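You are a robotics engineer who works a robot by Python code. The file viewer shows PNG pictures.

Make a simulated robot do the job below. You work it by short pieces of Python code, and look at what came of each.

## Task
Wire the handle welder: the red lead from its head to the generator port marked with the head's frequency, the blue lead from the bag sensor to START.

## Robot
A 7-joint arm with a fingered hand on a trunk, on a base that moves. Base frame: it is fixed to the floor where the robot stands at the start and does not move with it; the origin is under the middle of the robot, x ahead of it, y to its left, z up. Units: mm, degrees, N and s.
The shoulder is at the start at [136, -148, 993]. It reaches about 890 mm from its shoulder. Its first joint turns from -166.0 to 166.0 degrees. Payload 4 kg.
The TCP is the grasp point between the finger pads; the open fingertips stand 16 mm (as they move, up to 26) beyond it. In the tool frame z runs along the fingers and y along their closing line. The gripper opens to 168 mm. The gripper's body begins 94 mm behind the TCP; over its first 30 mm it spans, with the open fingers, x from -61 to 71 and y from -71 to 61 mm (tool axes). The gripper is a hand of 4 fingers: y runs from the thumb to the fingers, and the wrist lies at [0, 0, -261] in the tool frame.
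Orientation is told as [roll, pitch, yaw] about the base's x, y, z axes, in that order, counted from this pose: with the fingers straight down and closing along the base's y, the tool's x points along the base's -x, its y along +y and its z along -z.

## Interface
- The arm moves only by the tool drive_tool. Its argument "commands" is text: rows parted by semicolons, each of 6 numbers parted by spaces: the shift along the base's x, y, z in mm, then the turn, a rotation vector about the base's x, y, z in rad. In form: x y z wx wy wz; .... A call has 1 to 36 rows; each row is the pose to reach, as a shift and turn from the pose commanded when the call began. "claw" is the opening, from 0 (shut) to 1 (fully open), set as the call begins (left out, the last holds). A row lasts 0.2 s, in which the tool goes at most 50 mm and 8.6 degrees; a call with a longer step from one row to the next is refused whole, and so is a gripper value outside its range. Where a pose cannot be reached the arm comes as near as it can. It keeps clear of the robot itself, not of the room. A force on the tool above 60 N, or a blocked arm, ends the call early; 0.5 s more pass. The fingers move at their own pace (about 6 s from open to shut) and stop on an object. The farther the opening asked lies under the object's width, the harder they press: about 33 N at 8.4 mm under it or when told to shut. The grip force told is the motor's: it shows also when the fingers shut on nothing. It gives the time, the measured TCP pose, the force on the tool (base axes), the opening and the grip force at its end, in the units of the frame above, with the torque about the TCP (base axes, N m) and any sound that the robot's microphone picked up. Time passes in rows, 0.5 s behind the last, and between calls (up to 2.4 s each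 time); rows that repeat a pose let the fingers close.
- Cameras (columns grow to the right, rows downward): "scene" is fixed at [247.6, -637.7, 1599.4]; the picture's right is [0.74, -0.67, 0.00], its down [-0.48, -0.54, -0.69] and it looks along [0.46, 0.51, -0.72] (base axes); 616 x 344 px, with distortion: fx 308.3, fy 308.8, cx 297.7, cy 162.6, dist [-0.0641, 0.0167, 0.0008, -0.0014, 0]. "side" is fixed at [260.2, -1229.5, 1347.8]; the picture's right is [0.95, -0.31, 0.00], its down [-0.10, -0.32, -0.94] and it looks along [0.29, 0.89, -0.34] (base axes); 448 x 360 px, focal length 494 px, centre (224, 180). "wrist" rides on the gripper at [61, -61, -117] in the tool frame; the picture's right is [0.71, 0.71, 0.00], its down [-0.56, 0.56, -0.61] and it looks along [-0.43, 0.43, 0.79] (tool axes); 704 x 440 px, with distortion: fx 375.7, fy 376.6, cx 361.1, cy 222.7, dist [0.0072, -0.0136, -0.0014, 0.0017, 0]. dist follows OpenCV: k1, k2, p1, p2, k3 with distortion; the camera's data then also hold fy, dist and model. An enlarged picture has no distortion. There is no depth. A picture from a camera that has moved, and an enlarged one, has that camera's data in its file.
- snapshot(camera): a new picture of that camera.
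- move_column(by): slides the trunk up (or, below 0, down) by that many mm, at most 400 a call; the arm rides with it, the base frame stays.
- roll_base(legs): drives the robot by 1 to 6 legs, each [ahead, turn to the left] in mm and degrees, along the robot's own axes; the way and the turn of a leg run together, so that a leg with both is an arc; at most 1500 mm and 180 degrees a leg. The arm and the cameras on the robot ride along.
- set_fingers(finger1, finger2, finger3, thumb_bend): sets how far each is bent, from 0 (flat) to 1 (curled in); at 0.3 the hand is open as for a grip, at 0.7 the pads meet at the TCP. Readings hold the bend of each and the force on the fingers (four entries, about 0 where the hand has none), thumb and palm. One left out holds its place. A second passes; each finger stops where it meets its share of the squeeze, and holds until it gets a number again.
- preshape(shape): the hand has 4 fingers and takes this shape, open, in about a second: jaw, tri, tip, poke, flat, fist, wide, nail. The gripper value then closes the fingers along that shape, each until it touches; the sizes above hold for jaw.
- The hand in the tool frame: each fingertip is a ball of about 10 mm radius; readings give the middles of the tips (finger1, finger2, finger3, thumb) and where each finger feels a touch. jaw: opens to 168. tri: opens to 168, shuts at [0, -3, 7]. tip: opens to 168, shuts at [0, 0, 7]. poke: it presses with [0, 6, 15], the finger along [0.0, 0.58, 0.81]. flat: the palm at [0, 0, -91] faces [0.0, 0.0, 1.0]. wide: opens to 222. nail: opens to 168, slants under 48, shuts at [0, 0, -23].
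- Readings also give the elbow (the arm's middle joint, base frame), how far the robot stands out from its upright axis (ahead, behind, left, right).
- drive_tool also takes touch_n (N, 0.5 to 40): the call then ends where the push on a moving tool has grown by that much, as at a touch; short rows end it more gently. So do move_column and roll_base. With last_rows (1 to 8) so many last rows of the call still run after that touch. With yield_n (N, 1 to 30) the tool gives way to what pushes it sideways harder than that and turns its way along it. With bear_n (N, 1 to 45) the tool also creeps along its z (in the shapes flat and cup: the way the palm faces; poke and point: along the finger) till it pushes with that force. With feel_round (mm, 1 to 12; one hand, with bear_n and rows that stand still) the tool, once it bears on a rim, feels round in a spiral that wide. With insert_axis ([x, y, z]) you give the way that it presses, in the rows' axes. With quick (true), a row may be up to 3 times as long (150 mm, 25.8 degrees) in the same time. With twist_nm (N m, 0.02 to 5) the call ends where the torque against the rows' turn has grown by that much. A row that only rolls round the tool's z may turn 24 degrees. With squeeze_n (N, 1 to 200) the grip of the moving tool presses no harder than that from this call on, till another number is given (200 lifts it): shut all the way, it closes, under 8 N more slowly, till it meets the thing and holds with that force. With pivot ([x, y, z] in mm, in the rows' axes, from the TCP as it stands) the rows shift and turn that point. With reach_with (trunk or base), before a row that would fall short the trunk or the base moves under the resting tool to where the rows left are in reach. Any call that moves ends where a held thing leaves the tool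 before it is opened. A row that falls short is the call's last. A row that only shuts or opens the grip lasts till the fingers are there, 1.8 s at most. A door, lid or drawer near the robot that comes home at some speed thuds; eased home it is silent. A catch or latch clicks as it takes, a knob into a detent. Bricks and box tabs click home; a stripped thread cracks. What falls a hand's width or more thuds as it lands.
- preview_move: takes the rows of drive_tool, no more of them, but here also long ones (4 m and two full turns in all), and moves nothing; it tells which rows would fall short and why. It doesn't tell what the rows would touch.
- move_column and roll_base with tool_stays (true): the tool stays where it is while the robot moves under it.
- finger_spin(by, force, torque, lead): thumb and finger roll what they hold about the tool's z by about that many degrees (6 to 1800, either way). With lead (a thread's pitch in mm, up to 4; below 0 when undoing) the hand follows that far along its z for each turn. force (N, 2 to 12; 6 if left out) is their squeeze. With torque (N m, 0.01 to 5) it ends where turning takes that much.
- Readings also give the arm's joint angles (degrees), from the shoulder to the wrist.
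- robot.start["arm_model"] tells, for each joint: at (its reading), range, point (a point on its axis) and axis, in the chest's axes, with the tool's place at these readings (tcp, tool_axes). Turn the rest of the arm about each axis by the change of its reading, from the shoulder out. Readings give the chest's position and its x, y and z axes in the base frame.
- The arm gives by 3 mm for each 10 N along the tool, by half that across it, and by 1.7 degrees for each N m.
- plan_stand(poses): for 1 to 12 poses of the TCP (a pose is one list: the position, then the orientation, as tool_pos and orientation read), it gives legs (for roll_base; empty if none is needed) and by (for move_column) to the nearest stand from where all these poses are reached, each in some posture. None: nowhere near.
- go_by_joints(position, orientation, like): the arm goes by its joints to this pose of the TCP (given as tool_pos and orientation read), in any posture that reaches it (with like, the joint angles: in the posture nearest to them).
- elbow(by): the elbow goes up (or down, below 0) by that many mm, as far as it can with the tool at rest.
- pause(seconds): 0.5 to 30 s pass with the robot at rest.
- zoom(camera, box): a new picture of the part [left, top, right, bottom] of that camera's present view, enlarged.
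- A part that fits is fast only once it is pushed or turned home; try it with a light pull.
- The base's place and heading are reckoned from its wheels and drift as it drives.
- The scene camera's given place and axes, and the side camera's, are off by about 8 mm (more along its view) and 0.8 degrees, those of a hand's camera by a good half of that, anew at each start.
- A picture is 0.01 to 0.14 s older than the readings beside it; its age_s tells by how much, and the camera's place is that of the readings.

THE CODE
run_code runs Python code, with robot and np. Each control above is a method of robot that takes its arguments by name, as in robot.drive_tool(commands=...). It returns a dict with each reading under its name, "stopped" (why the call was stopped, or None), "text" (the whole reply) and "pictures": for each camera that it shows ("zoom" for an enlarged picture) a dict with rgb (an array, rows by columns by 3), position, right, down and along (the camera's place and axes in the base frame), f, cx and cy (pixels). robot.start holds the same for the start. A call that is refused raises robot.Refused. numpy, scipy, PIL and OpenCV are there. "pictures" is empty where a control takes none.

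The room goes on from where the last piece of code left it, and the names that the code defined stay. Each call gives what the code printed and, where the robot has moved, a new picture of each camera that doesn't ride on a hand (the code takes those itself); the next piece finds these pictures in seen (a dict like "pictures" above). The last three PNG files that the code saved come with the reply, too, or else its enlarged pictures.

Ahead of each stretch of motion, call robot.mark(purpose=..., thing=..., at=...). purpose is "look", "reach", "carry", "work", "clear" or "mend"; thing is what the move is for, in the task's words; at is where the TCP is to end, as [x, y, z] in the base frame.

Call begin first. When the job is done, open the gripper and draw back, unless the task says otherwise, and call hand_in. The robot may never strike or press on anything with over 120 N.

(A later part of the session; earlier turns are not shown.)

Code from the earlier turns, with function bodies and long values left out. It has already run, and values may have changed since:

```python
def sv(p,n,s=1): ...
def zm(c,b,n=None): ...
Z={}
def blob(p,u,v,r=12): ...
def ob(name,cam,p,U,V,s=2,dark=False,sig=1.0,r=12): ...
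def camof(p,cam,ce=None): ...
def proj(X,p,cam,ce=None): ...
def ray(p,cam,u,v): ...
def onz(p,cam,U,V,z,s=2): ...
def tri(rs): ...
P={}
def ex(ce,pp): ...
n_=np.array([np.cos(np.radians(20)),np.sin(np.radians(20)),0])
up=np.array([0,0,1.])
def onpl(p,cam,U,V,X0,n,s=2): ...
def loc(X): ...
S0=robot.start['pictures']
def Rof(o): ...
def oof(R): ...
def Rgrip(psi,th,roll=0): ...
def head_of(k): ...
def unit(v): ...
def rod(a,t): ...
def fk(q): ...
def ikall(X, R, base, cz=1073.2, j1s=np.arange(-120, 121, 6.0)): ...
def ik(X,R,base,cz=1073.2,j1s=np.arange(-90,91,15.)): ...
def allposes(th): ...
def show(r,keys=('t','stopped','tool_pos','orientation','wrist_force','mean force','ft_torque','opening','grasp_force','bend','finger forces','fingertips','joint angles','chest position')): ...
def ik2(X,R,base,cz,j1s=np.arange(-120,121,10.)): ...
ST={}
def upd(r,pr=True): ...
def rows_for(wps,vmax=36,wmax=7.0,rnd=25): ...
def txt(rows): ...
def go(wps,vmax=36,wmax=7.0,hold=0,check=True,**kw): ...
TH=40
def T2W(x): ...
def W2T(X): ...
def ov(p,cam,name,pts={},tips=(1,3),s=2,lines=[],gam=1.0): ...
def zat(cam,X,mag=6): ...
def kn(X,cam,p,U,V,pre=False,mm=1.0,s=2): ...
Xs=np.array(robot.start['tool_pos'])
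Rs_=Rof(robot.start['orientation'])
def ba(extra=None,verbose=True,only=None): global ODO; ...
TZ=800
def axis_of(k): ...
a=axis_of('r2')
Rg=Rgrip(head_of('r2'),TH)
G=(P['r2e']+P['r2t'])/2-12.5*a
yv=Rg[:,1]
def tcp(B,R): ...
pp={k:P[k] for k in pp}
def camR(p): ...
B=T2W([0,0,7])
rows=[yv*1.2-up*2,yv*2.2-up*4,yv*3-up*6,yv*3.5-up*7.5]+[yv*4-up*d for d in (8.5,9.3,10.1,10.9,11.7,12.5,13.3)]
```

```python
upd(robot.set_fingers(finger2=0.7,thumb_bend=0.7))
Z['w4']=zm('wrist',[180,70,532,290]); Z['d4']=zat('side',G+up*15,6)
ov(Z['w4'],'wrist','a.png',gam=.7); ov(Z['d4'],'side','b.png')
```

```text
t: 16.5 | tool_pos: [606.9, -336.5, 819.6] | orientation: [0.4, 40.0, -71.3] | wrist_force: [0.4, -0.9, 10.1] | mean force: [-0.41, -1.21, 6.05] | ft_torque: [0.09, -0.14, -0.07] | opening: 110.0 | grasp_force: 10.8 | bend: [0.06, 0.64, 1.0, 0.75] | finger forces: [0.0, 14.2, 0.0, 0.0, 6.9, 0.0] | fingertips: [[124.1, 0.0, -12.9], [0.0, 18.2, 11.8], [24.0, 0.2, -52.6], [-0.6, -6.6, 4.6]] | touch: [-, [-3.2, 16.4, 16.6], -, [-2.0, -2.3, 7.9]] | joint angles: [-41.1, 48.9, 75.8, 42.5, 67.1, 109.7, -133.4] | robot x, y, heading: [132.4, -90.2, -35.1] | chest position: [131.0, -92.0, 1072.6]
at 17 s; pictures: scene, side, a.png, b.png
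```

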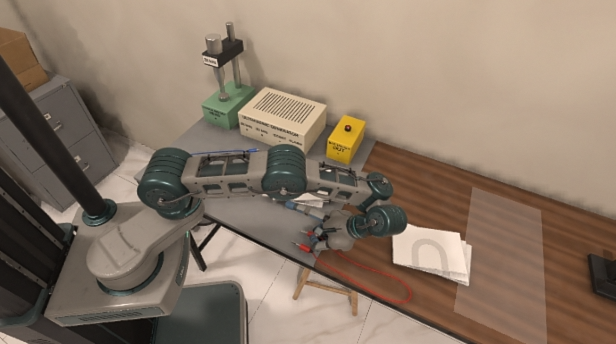

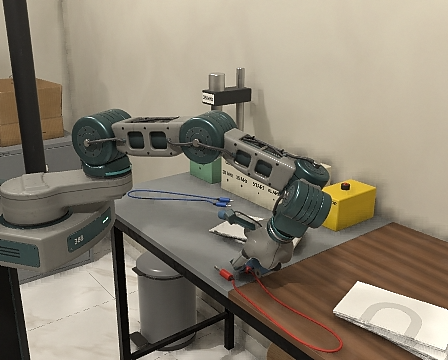

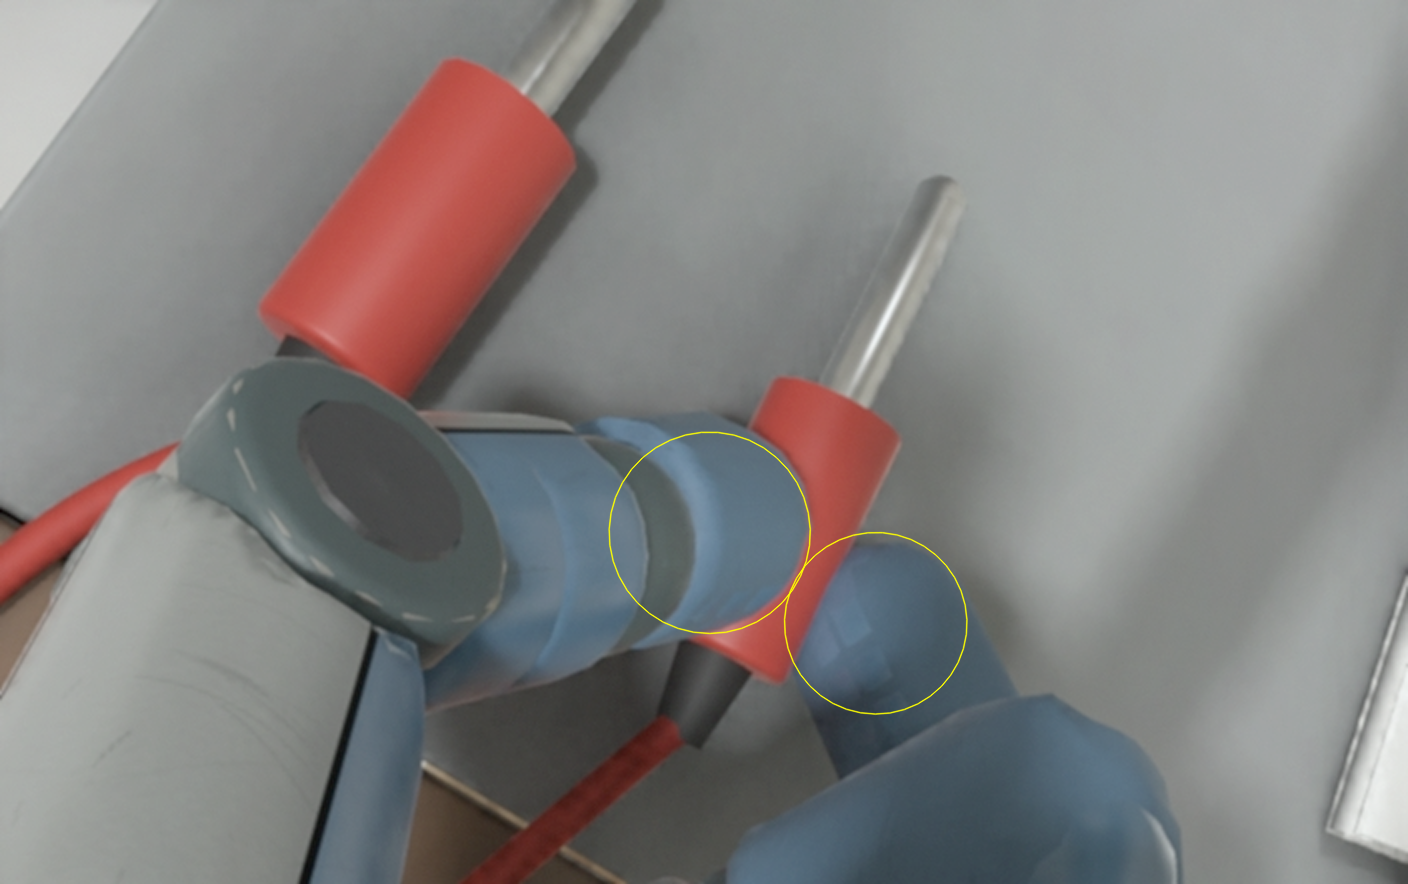

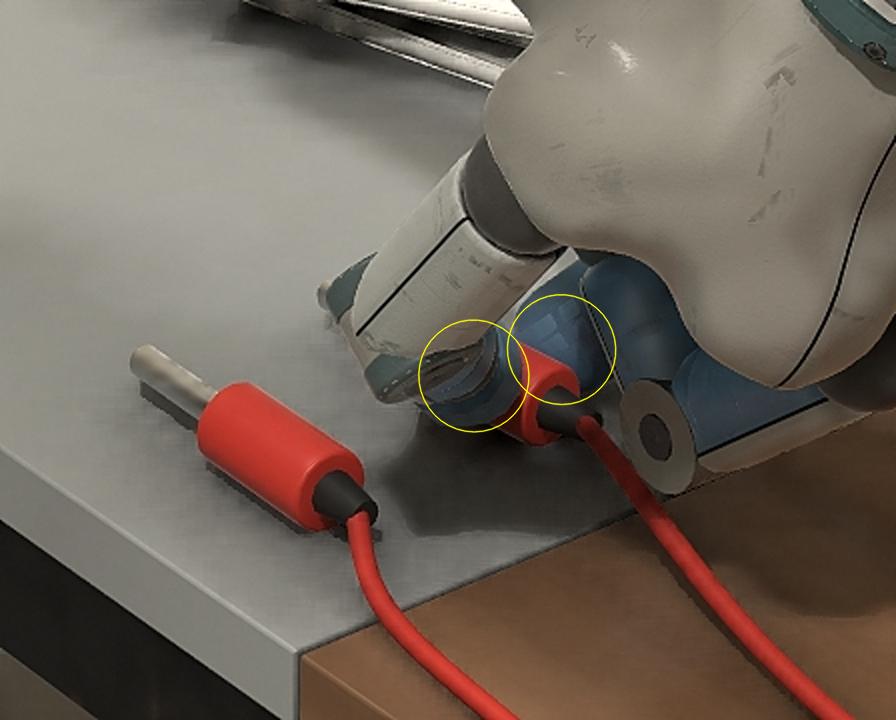

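```python
B=T2W([0,0,7])
for nm,(U,V),(U2,V2) in [('tip',(946,183),(321,292)),('end',(680,733),(590,425))]:
    X,e=tri([ray(Z['w4'],'wrist',U/2,V/2),ray(Z['d4'],'side',U2/2,V2/2)]); print(nm,X,e,W2T(X))
for nm,(U,V),(U2,V2) in [('end before',(595,692),(542,444))]:
    X,e=tri([ray(Z['w3'],'wrist',U/2,V/2),ray(Z['d3'],'side',U2/2,V2/2)]); print(nm,X,e)
for nm,(U,V),(U2,V2) in [('thumb',(706,520),(474,374)),('f2',(884,630),(562,346))]:
    X,e=tri([ray(Z['w4'],'wrist',U/2,V/2),ray(Z['d4'],'side',U2/2,V2/2)]); print(nm,X,e,W2T(X))
ov(zat('scene',G+up*10),'scene','a.png',gam=.7)
ov(zm('wrist',[310,150,450,238]),'wrist','b.png',tips=(),gam=.7)
ov(Z['d4'],'side','c.png',tips=(),gam=.6,s=3)
```

```text
tip [ 586.55 -289.98  810.88] [0.35, 0.35] [33.15 -4.64 39.17]
end [ 617.71 -348.47  809.12] [0.18, 0.18] [-18.08   6.41  -1.44]
end before [ 606.07 -352.09  808.84] [1.2, 1.2]
thumb [ 599.24 -335.96  815.8 ] [0.73, 0.73] [-0.17 -7.11  4.78]
f2 [ 622.31 -323.41  811.45] [0.4, 0.4] [ 0.47 18.71 11.17]
at 17 s; pictures: a.png, b.png, c.png
```

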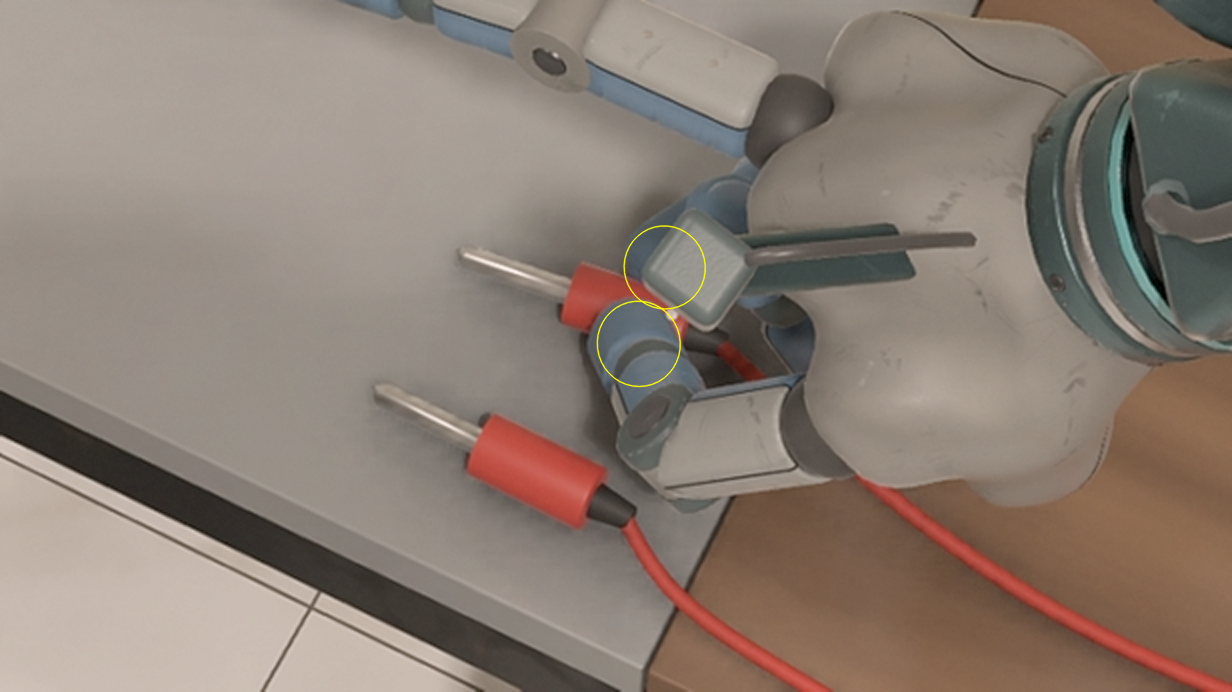

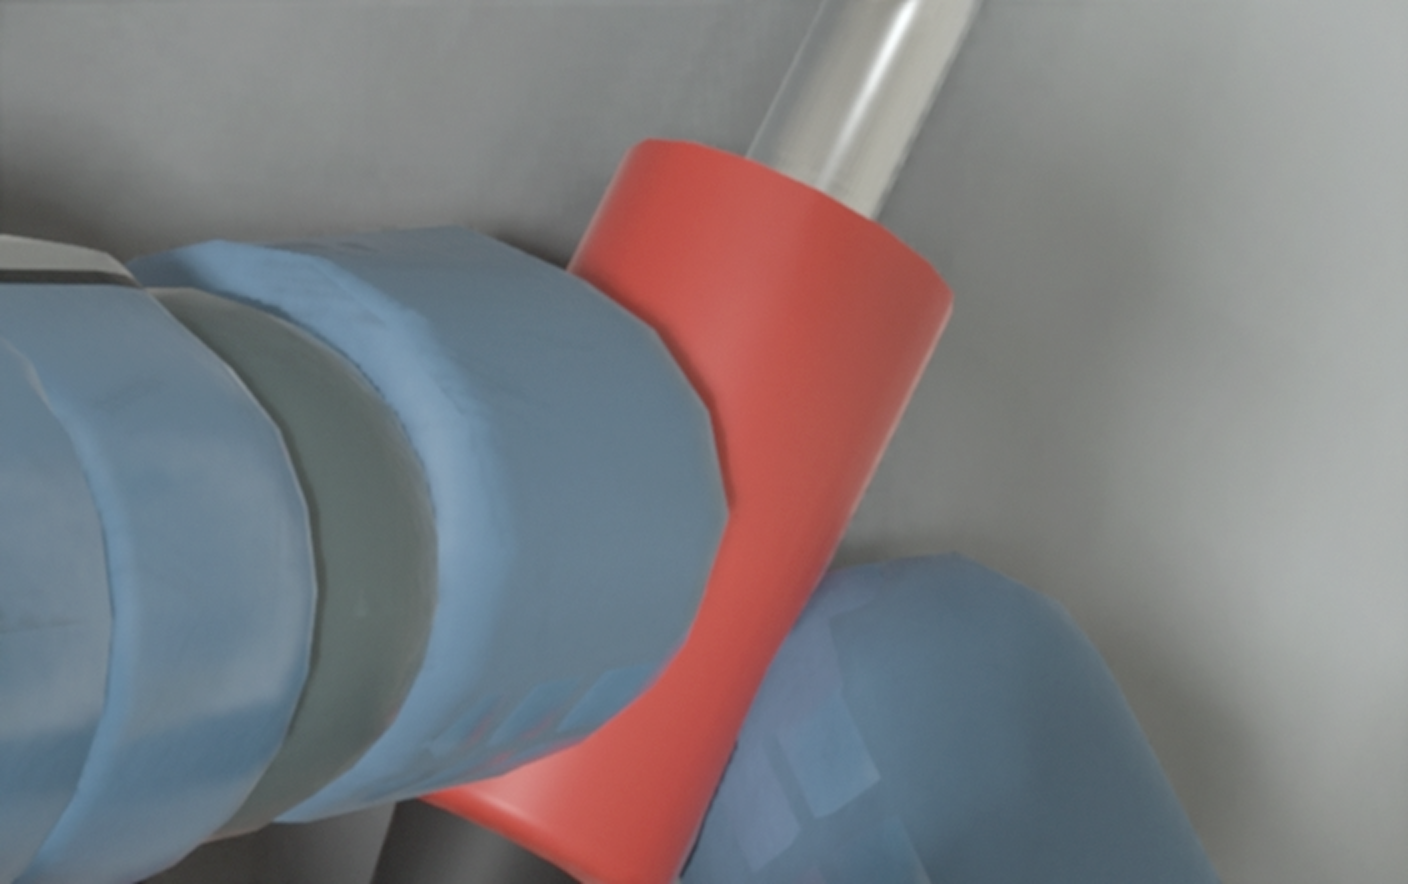

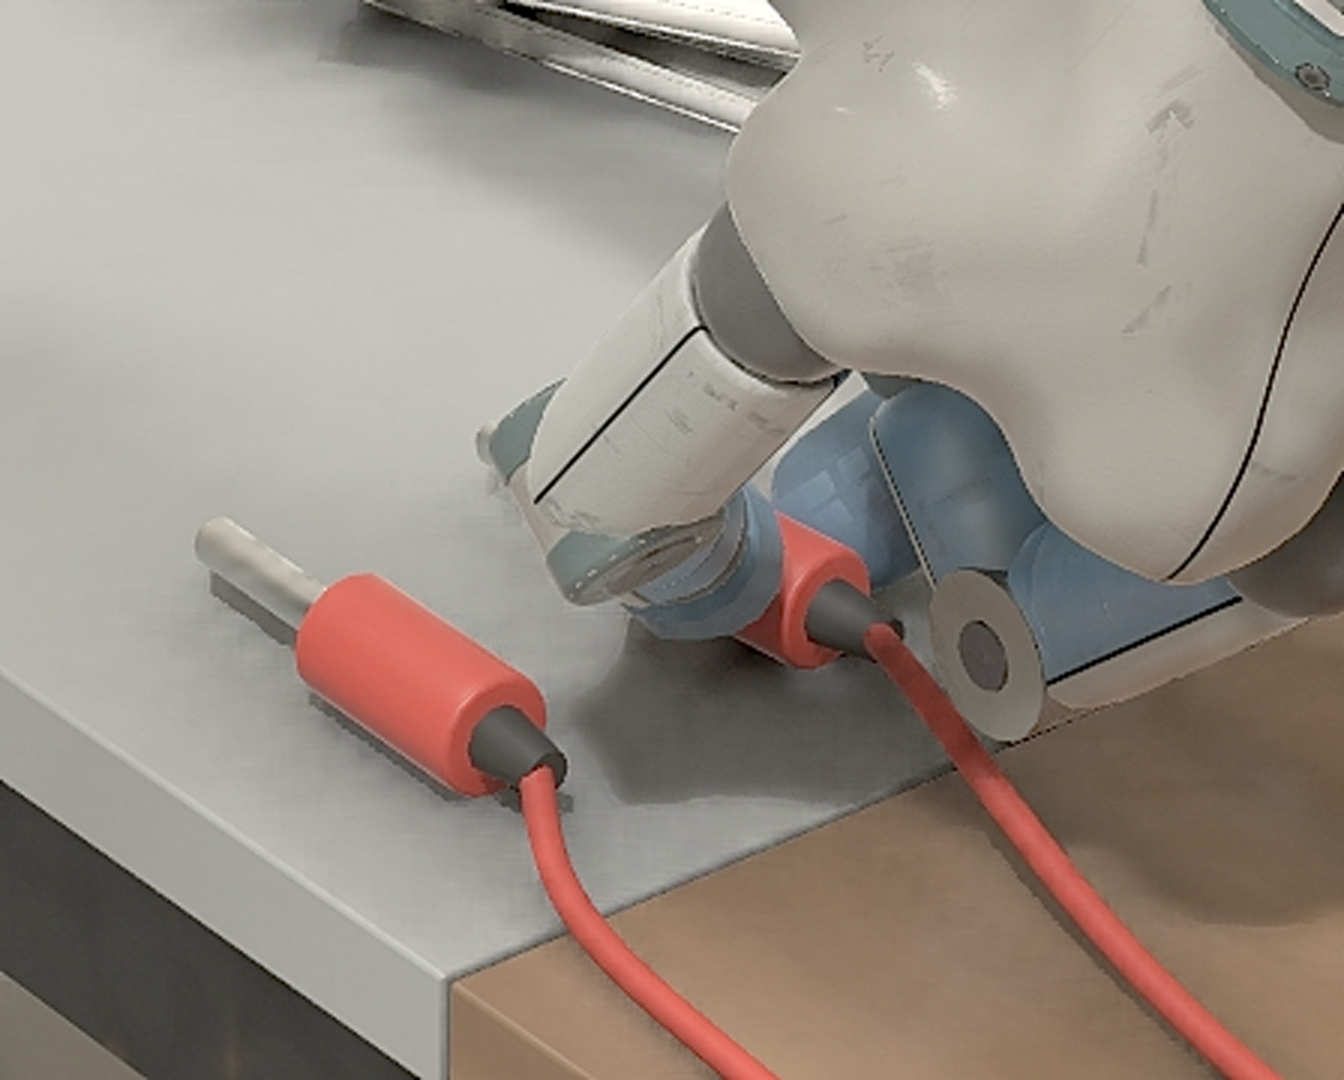

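```python
robot.mark(purpose='carry',thing='red lead plug to the 35 kHz port',at=[float(x) for x in P['k35']-65*n_+5*up])
r=upd(robot.drive_tool(commands=txt([up*d for d in (1.5,4,8,14,20,24,25)])))
Z['w5']=zm('wrist',[180,70,532,290]); Z['d5']=zat('side',T2W([5,0,10]),6); Z['s5']=zat('scene',T2W([5,0,10]),6)
ov(Z['w5'],'wrist','a.png',gam=.7); ov(Z['d5'],'side','b.png'); ov(Z['s5'],'scene','c.png')
```

```text
t: 17.6 | tool_pos: [608.2, -336.6, 822.6] | orientation: [0.3, 39.7, -71.3] | wrist_force: [1.5, 1.6, 2.2] | ft_torque: [0.01, -0.01, -0.03] | opening: 112.2 | grasp_force: 1.3 | bend: [0.06, 0.67, 1.0, 0.69] | finger forces: [0.1, 2.5, 0.1, 0.0, 0.5, 0.0] | fingertips: [[124.1, 0.0, -12.9], [0.0, 11.7, 11.6], [24.0, 0.2, -52.6], [0.6, -18.4, 10.6]] | touch: [-, [-2.3, 3.8, 13.1], -, [-2.1, -10.8, 14.6]] | joint angles: [-41.2, 49.0, 75.3, 43.0, 67.0, 109.6, -133.2] | joints allow a turn about the tool's z of: [320.0, -60.0] | robot x, y, heading: [132.4, -90.2, -35.1] | chest position: [131.5, -91.9, 1072.3] | stopped in row 2: the held thing left the tool; the commanded pose is now the measured one
at 18 s; pictures: scene, side, a.png, b.png, c.png
```

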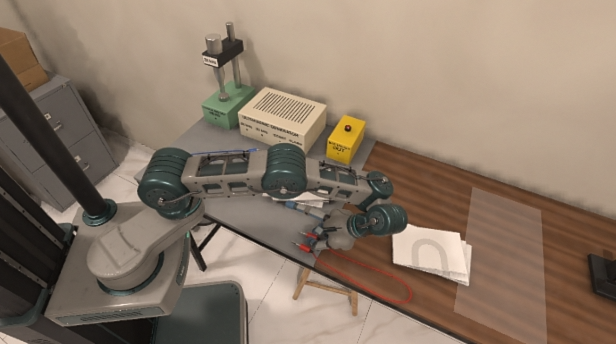

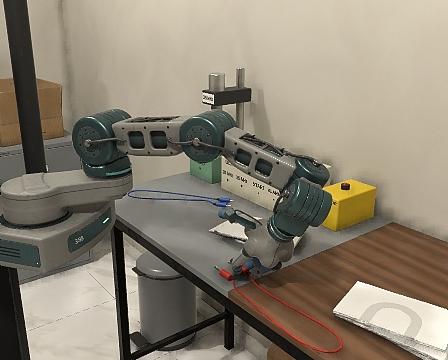

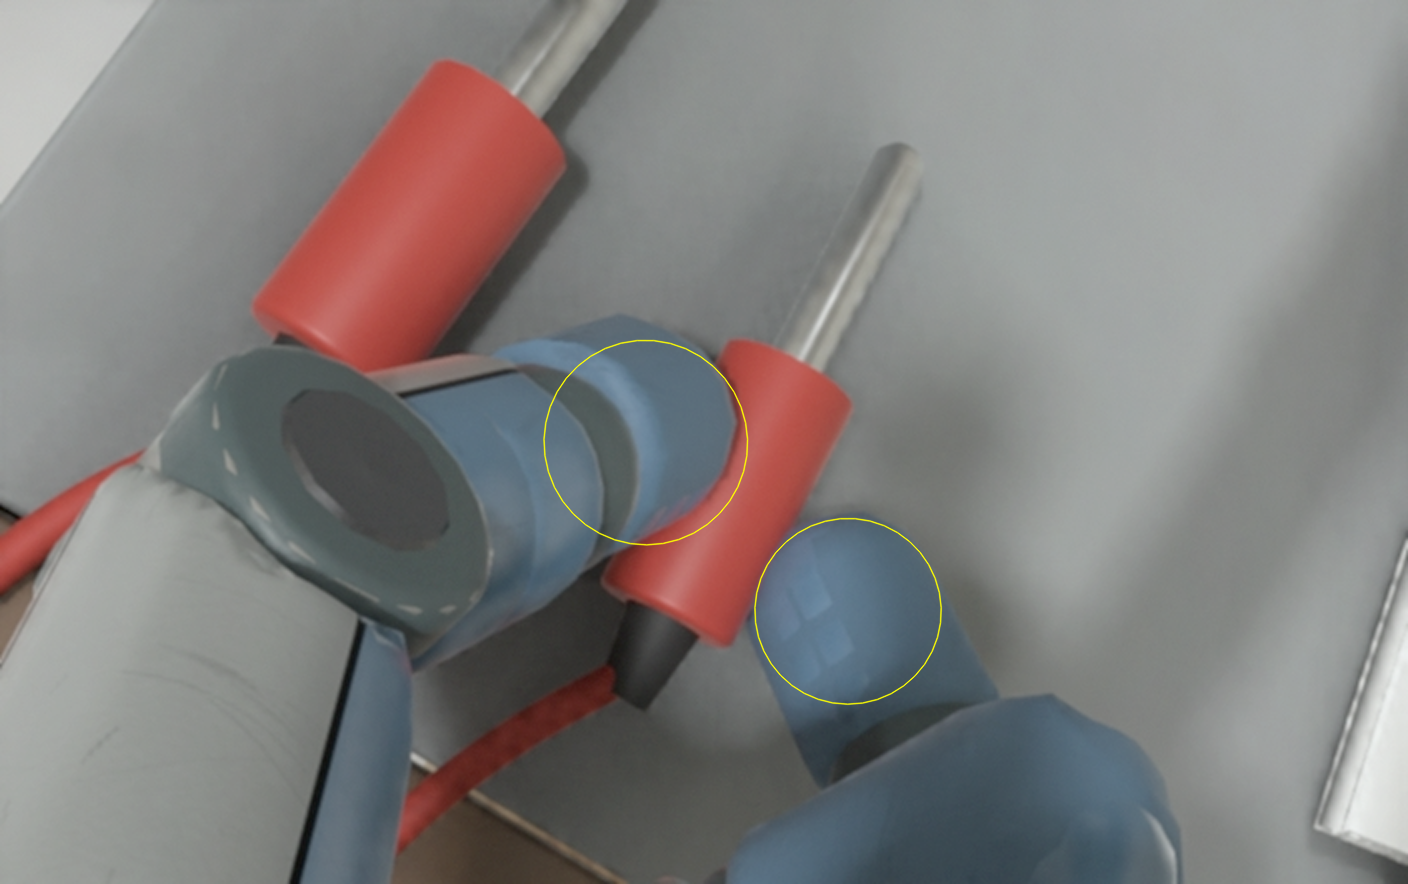

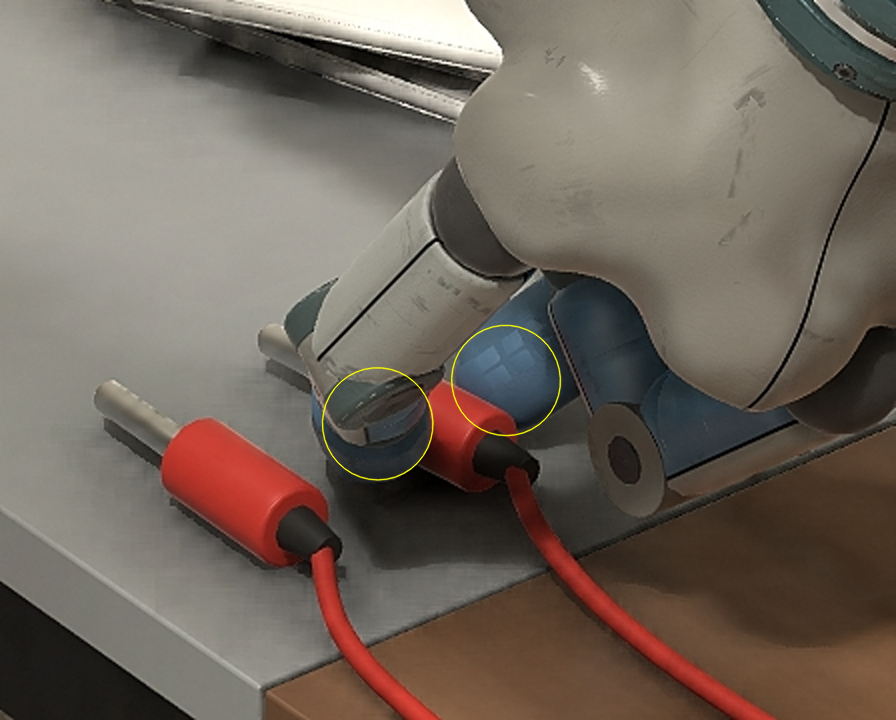

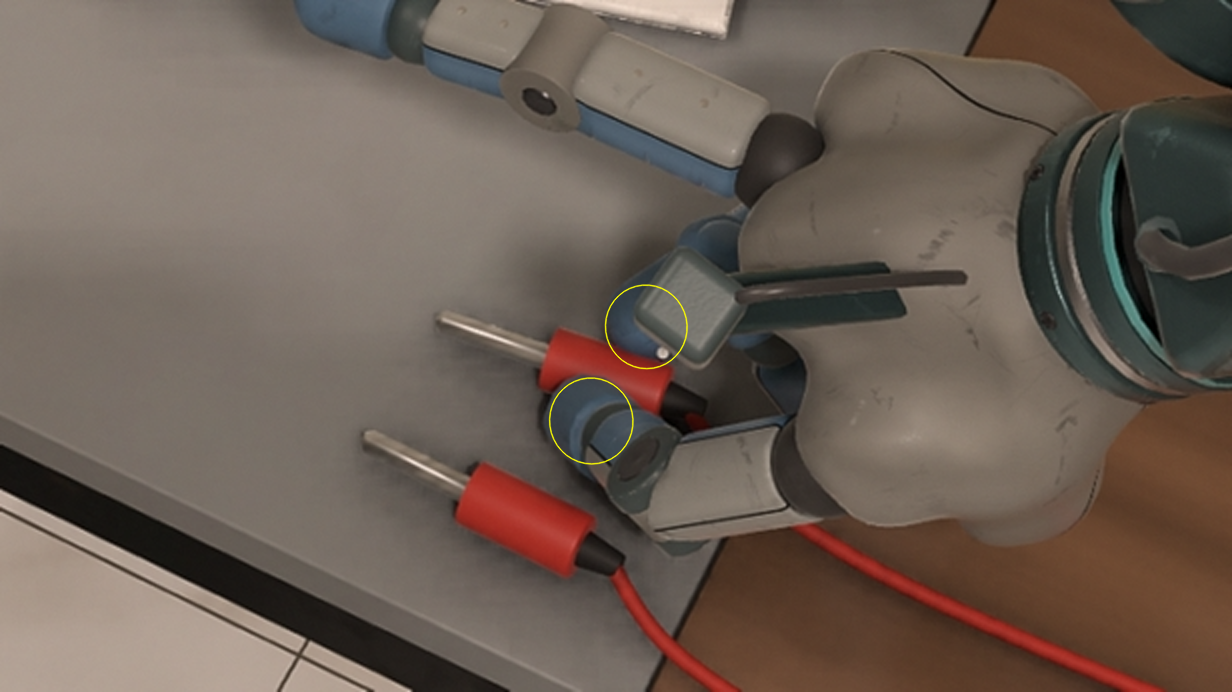

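```python
upd(robot.pause(seconds=0.6))
Z['w5']=zm('wrist',[180,70,532,290]); Z['d5']=zat('side',T2W([5,0,10]),6)
ov(Z['w5'],'wrist','a.png',gam=.7); ov(Z['d5'],'side','b.png')
```

```text
t: 18.2 | tool_pos: [605.5, -337.6, 824.2] | orientation: [0.3, 39.9, -71.4] | wrist_force: [-3.4, -0.2, 7.4] | mean force: [-1.01, -0.11, 3.35] | ft_torque: [0.04, 0.03, 0.0] | opening: 109.5 | grasp_force: 11.7 | bend: [0.06, 0.62, 1.0, 0.71] | finger forces: [0.0, 9.9, 0.1, 0.0, 12.9, 0.1] | fingertips: [[124.1, 0.0, -12.9], [0.3, 18.9, 15.6], [24.0, 0.2, -52.6], [0.5, -3.3, 4.3]] | touch: [-, [-2.1, 13.5, 15.1], -, [-5.1, -1.9, 14.3]] | joint angles: [-41.2, 49.1, 75.1, 43.1, 67.0, 109.5, -133.2] | robot x, y, heading: [132.4, -90.2, -35.1] | chest position: [131.5, -91.7, 1073.9]
at 18 s; pictures: scene, side, a.png, b.png
```

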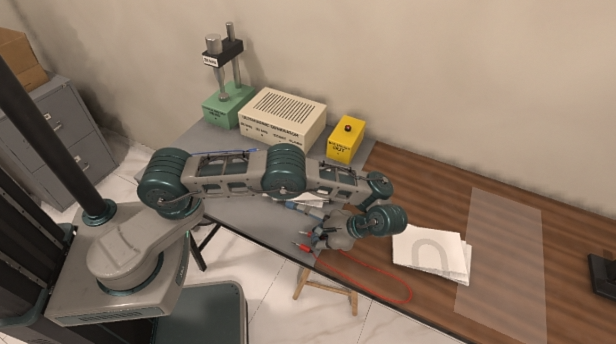

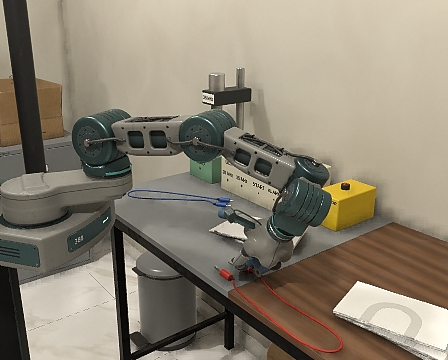

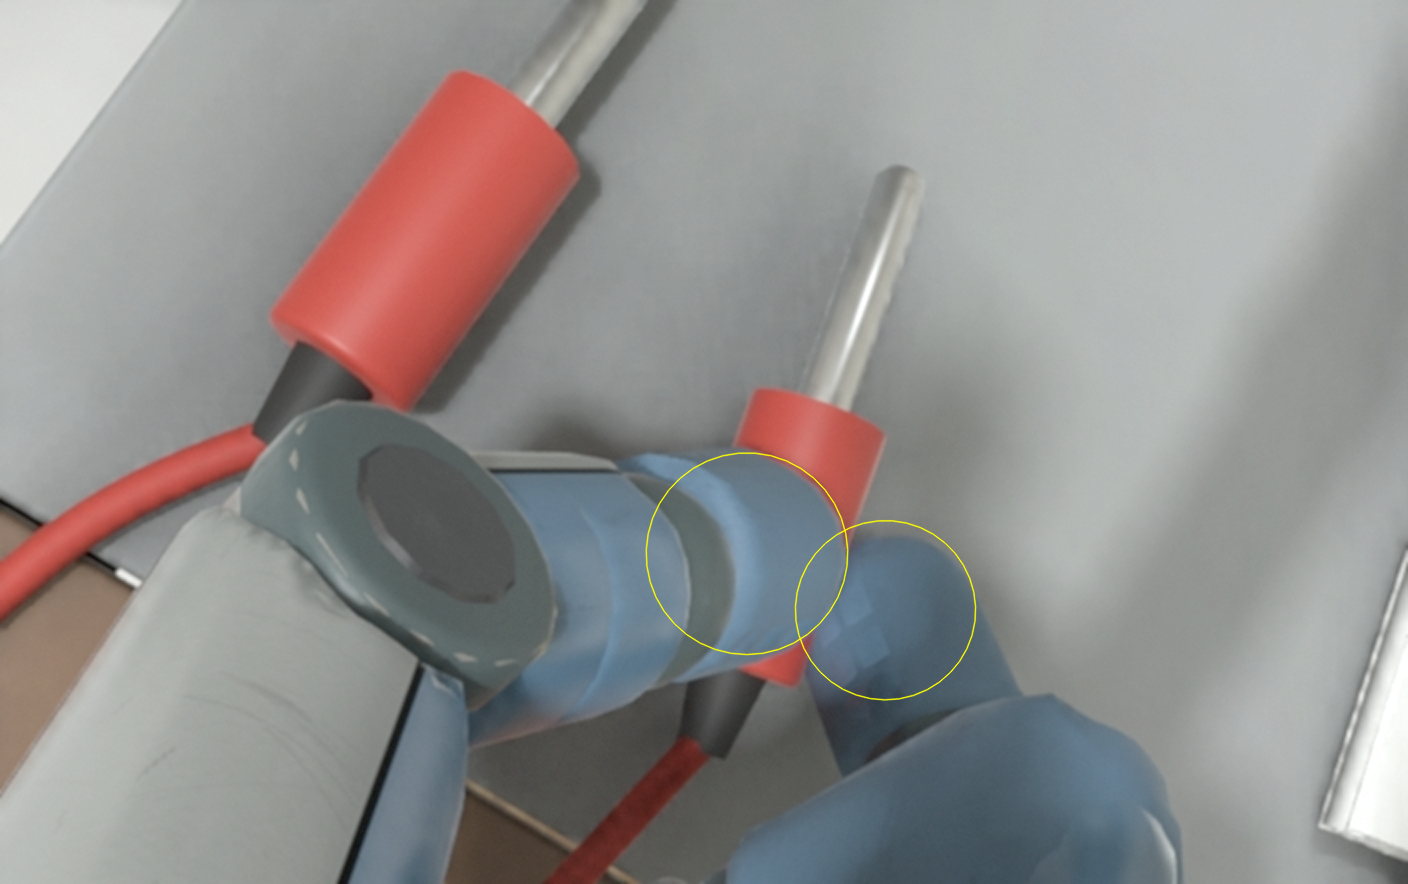

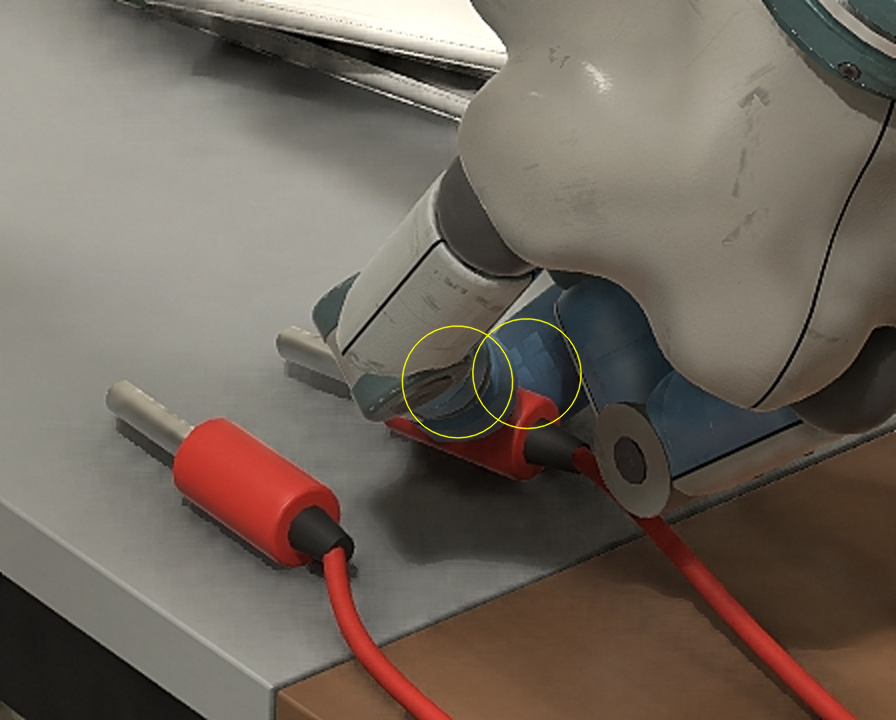

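```python
robot.mark(purpose='mend',thing='red lead plug',at=[606,-336,818])
upd(robot.set_fingers(finger2=0.64,thumb_bend=0.64))
def views(k,X=None,gam=.7,tips=(1,3),pts={}):
    X=T2W([8,0,14]) if X is None else X
    Z['w'+k]=zm('wrist',[220,70,572,290]); Z['d'+k]=zat('side',X,6); Z['s'+k]=zat('scene',X,6)
    for c in 'wds': Z[c+k]['X']=ST['X'].copy(); Z[c+k]['R']=ST['R'].copy()
    ov(Z['w'+k],'wrist','a.png',pts,tips,gam=gam); ov(Z['d'+k],'side','b.png',pts,tips,gam=.85); ov(Z['s'+k],'scene','c.png',pts,tips,gam=.85)
views('6')
```

```text
t: 19.6 | tool_pos: [606.2, -338.7, 822.4] | orientation: [0.3, 39.9, -71.4] | wrist_force: [0.2, -0.2, 0.4] | mean force: [-0.91, -0.2, 3.34] | ft_torque: [0.01, 0.01, 0.0] | opening: 110.8 | grasp_force: 0.1 | bend: [0.06, 0.56, 1.0, 0.66] | finger forces: [0.0, 0.0, 0.1, 0.0, 0.1, 0.0] | fingertips: [[124.1, 0.0, -12.9], [0.0, 36.1, 12.4], [24.0, 0.2, -52.6], [0.1, -13.8, 3.8]] | joint angles: [-41.3, 49.1, 75.4, 42.9, 67.1, 109.5, -133.3] | robot x, y, heading: [132.4, -90.2, -35.1] | chest position: [133.1, -91.9, 1073.1]
at 20 s; pictures: scene, side, a.png, b.png, c.png
```

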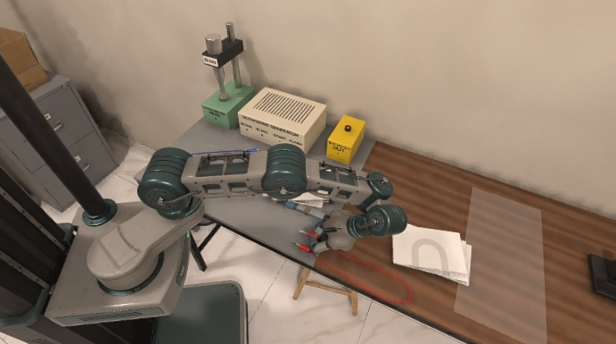

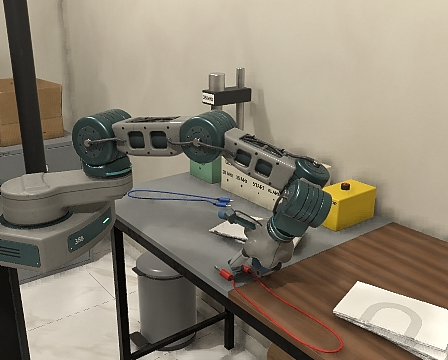

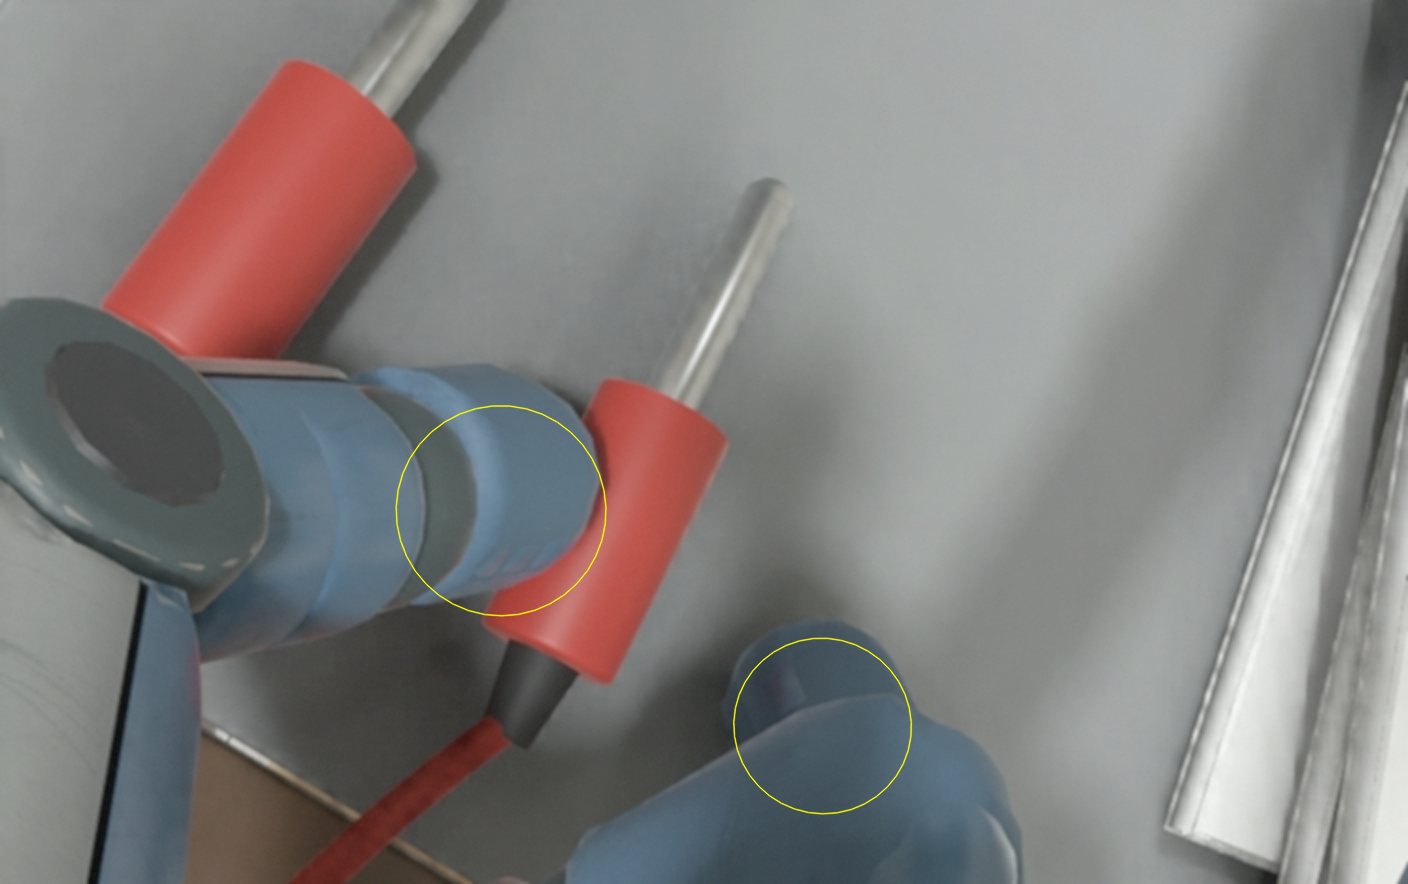

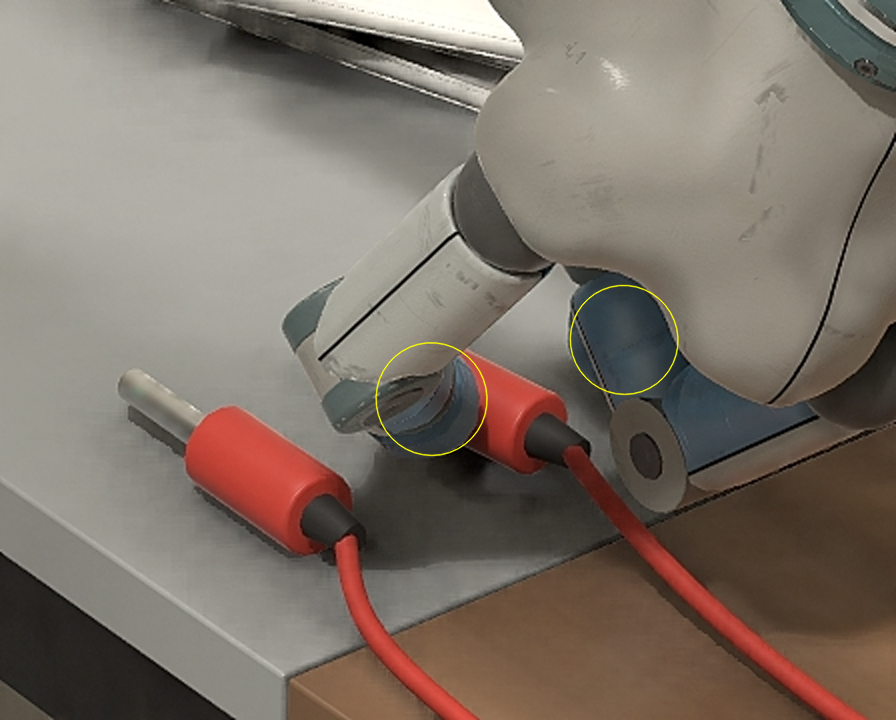

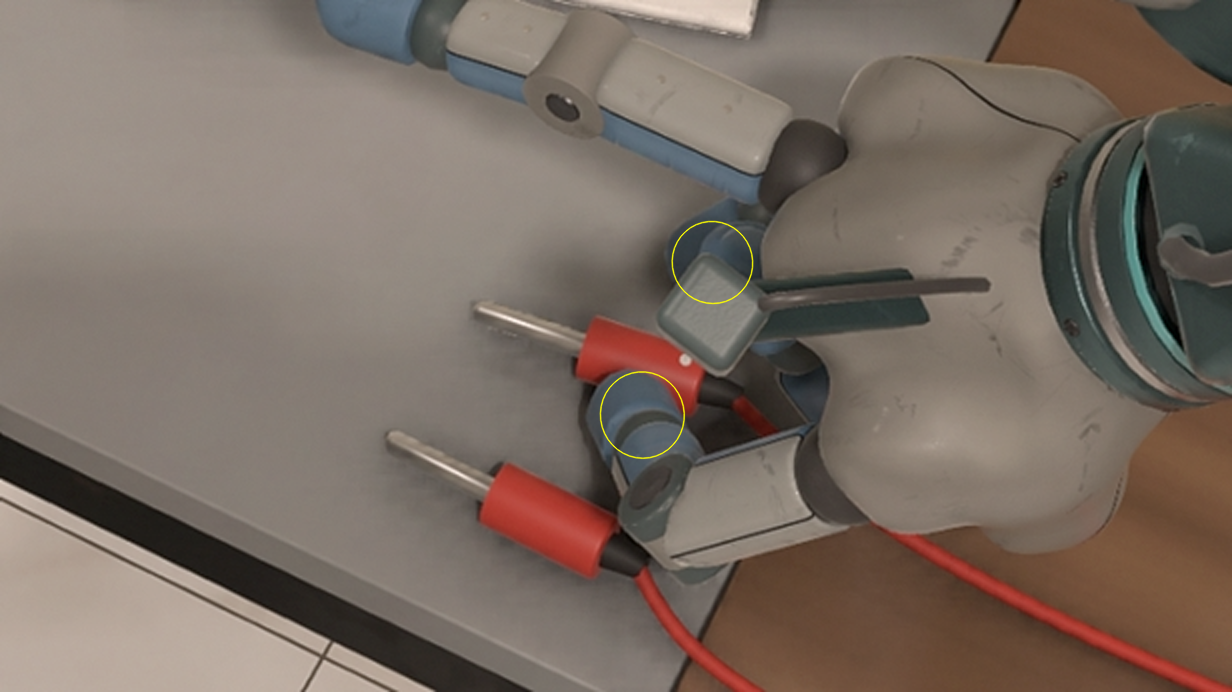

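```python
def cmdtips(n=5):
    out=[]
    for s in (np.arange(n)-(n-1)/2)/n:
        pv=robot.preview_move(commands=f'{s:.3f} {s:.3f} {s:.3f} 0 0 0'); k=[x for x in pv if x.startswith('fingertips')][0]; out.append(np.array(pv[k]))
    return np.mean(out,0)
print(cmdtips(),cmdtips()); print(np.array([T2W(t) for t in ST['r']['fingertips']]))
t_=onz(Z['s6'],'scene',474,307,808.6); e_=onz(Z['s6'],'scene',740,395,808.6); print(t_,e_,np.degrees(np.arctan2(*(t_-e_)[[1,0]])))
t2=onz(Z['w6'],'wrist',776,186,808.6); e2=onz(Z['w6'],'wrist',506,731,808.6); print(t2,e2,np.degrees(np.arctan2(*(t2-e2)[[1,0]])))
print(onz(Z['d6'],'side',580,455,808.6), onz(Z['s6'],'scene',387,435,808.6),P['r1t'], W2T(Z['w6']['position']))
```

```text
[[ 578.4 -255.2  911.6]
 [ 637.8 -318.2  812.2]
 [ 610.8 -351.8  877.4]
 [ 592.  -339.   818.2]] [[ 578.4 -255.2  911.6]
 [ 637.8 -318.2  812.2]
 [ 610.8 -351.8  877.4]
 [ 592.  -339.   818.2]]
[[ 578.41 -256.33  911.9 ]
 [ 637.98 -319.74  813.03]
 [ 611.02 -353.25  878.15]
 [ 592.32 -340.67  819.49]]
[ 587.5  -286.97  808.6 ] [ 618.42 -348.7   808.6 ] 116.59863253805474
[ 585.53 -289.86  808.6 ] [ 615.18 -349.67  808.6 ] 116.36481800938036
[ 617.8  -349.64  808.6 ] [ 547.97 -298.71  808.6 ] [ 546.91 -299.41  808.31] [  61.91  -62.28 -115.41]
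at 20 s; pictures: scene, side
```

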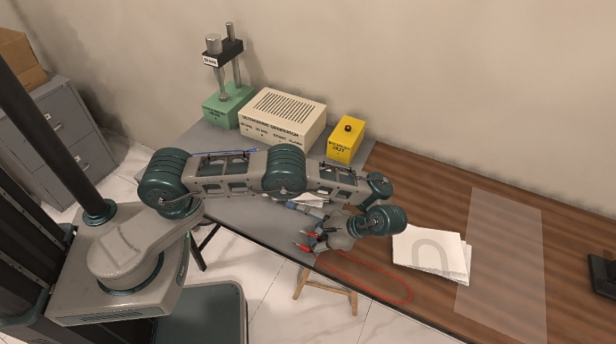

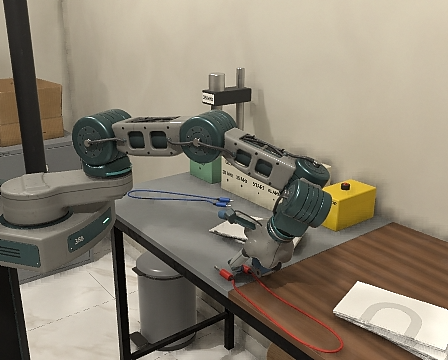

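```python
def sync():
    ST['Xm']=np.array(ST['r']['tool_pos']); ST['X']=np.mean(cmdtips()-np.array(ST['r']['fingertips'])@ST['R'].T,0); return ST['X']
sync()
P['r2t']=np.array([586.5,-287.8,808.6]); P['r2e']=np.array([617.3,-349.4,808.6])
a=axis_of('r2'); Rg=Rgrip(head_of('r2'),TH); G=(P['r2e']+P['r2t'])/2-12*a; G[2]=TZ
r=go([(tcp(G+12.4*up,Rg),Rg)],vmax=2,wmax=2,squeeze_n=5,hold=1)
upd(robot.set_fingers(finger2=0.69,thumb_bend=0.69)); sync()
views('7')
```

```text
t: 21.6 | tool_pos: [609.1, -332.9, 819.2] | orientation: [0.3, 40.0, -63.4] | wrist_force: [0.2, 0.7, 0.3] | ft_torque: [0.02, 0.02, 0.06] | opening: 112.1 | grasp_force: 0.0 | bend: [0.06, 0.64, 1.0, 0.64] | finger forces: [0.1, 0.0, 0.0, 0.0, 0.1, 0.2] | fingertips: [[124.1, 0.0, -12.9], [-0.2, 23.4, 7.1], [24.0, 0.2, -52.6], [-0.3, -21.9, 6.8]] | joint angles: [-39.6, 44.4, 74.8, 44.4, 61.9, 107.1, -132.5] | joints allow a turn about the tool's z of: [320.0, -70.0] | robot x, y, heading: [132.4, -90.2, -35.1] | chest position: [133.0, -91.8, 1073.2]
t: 22.9 | tool_pos: [609.1, -332.9, 819.2] | orientation: [0.3, 39.9, -63.5] | wrist_force: [-0.9, 0.5, 0.4] | mean force: [-0.34, 0.0, -0.08] | ft_torque: [-0.01, 0.0, 0.01] | opening: 111.0 | grasp_force: 0.2 | bend: [0.06, 0.66, 1.0, 0.67] | finger forces: [0.0, 0.0, 0.0, 0.0, 0.1, 0.1] | fingertips: [[124.1, 0.0, -12.9], [0.1, 17.1, 7.1], [24.0, 0.2, -52.6], [-0.2, -15.5, 6.3]] | joint angles: [-39.6, 44.4, 74.8, 44.4, 61.9, 107.1, -132.5] | robot x, y, heading: [132.4, -90.2, -35.1] | chest position: [133.0, -91.8, 1073.2]
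at 23 s; pictures: scene, side, a.png, b.png, c.png
```

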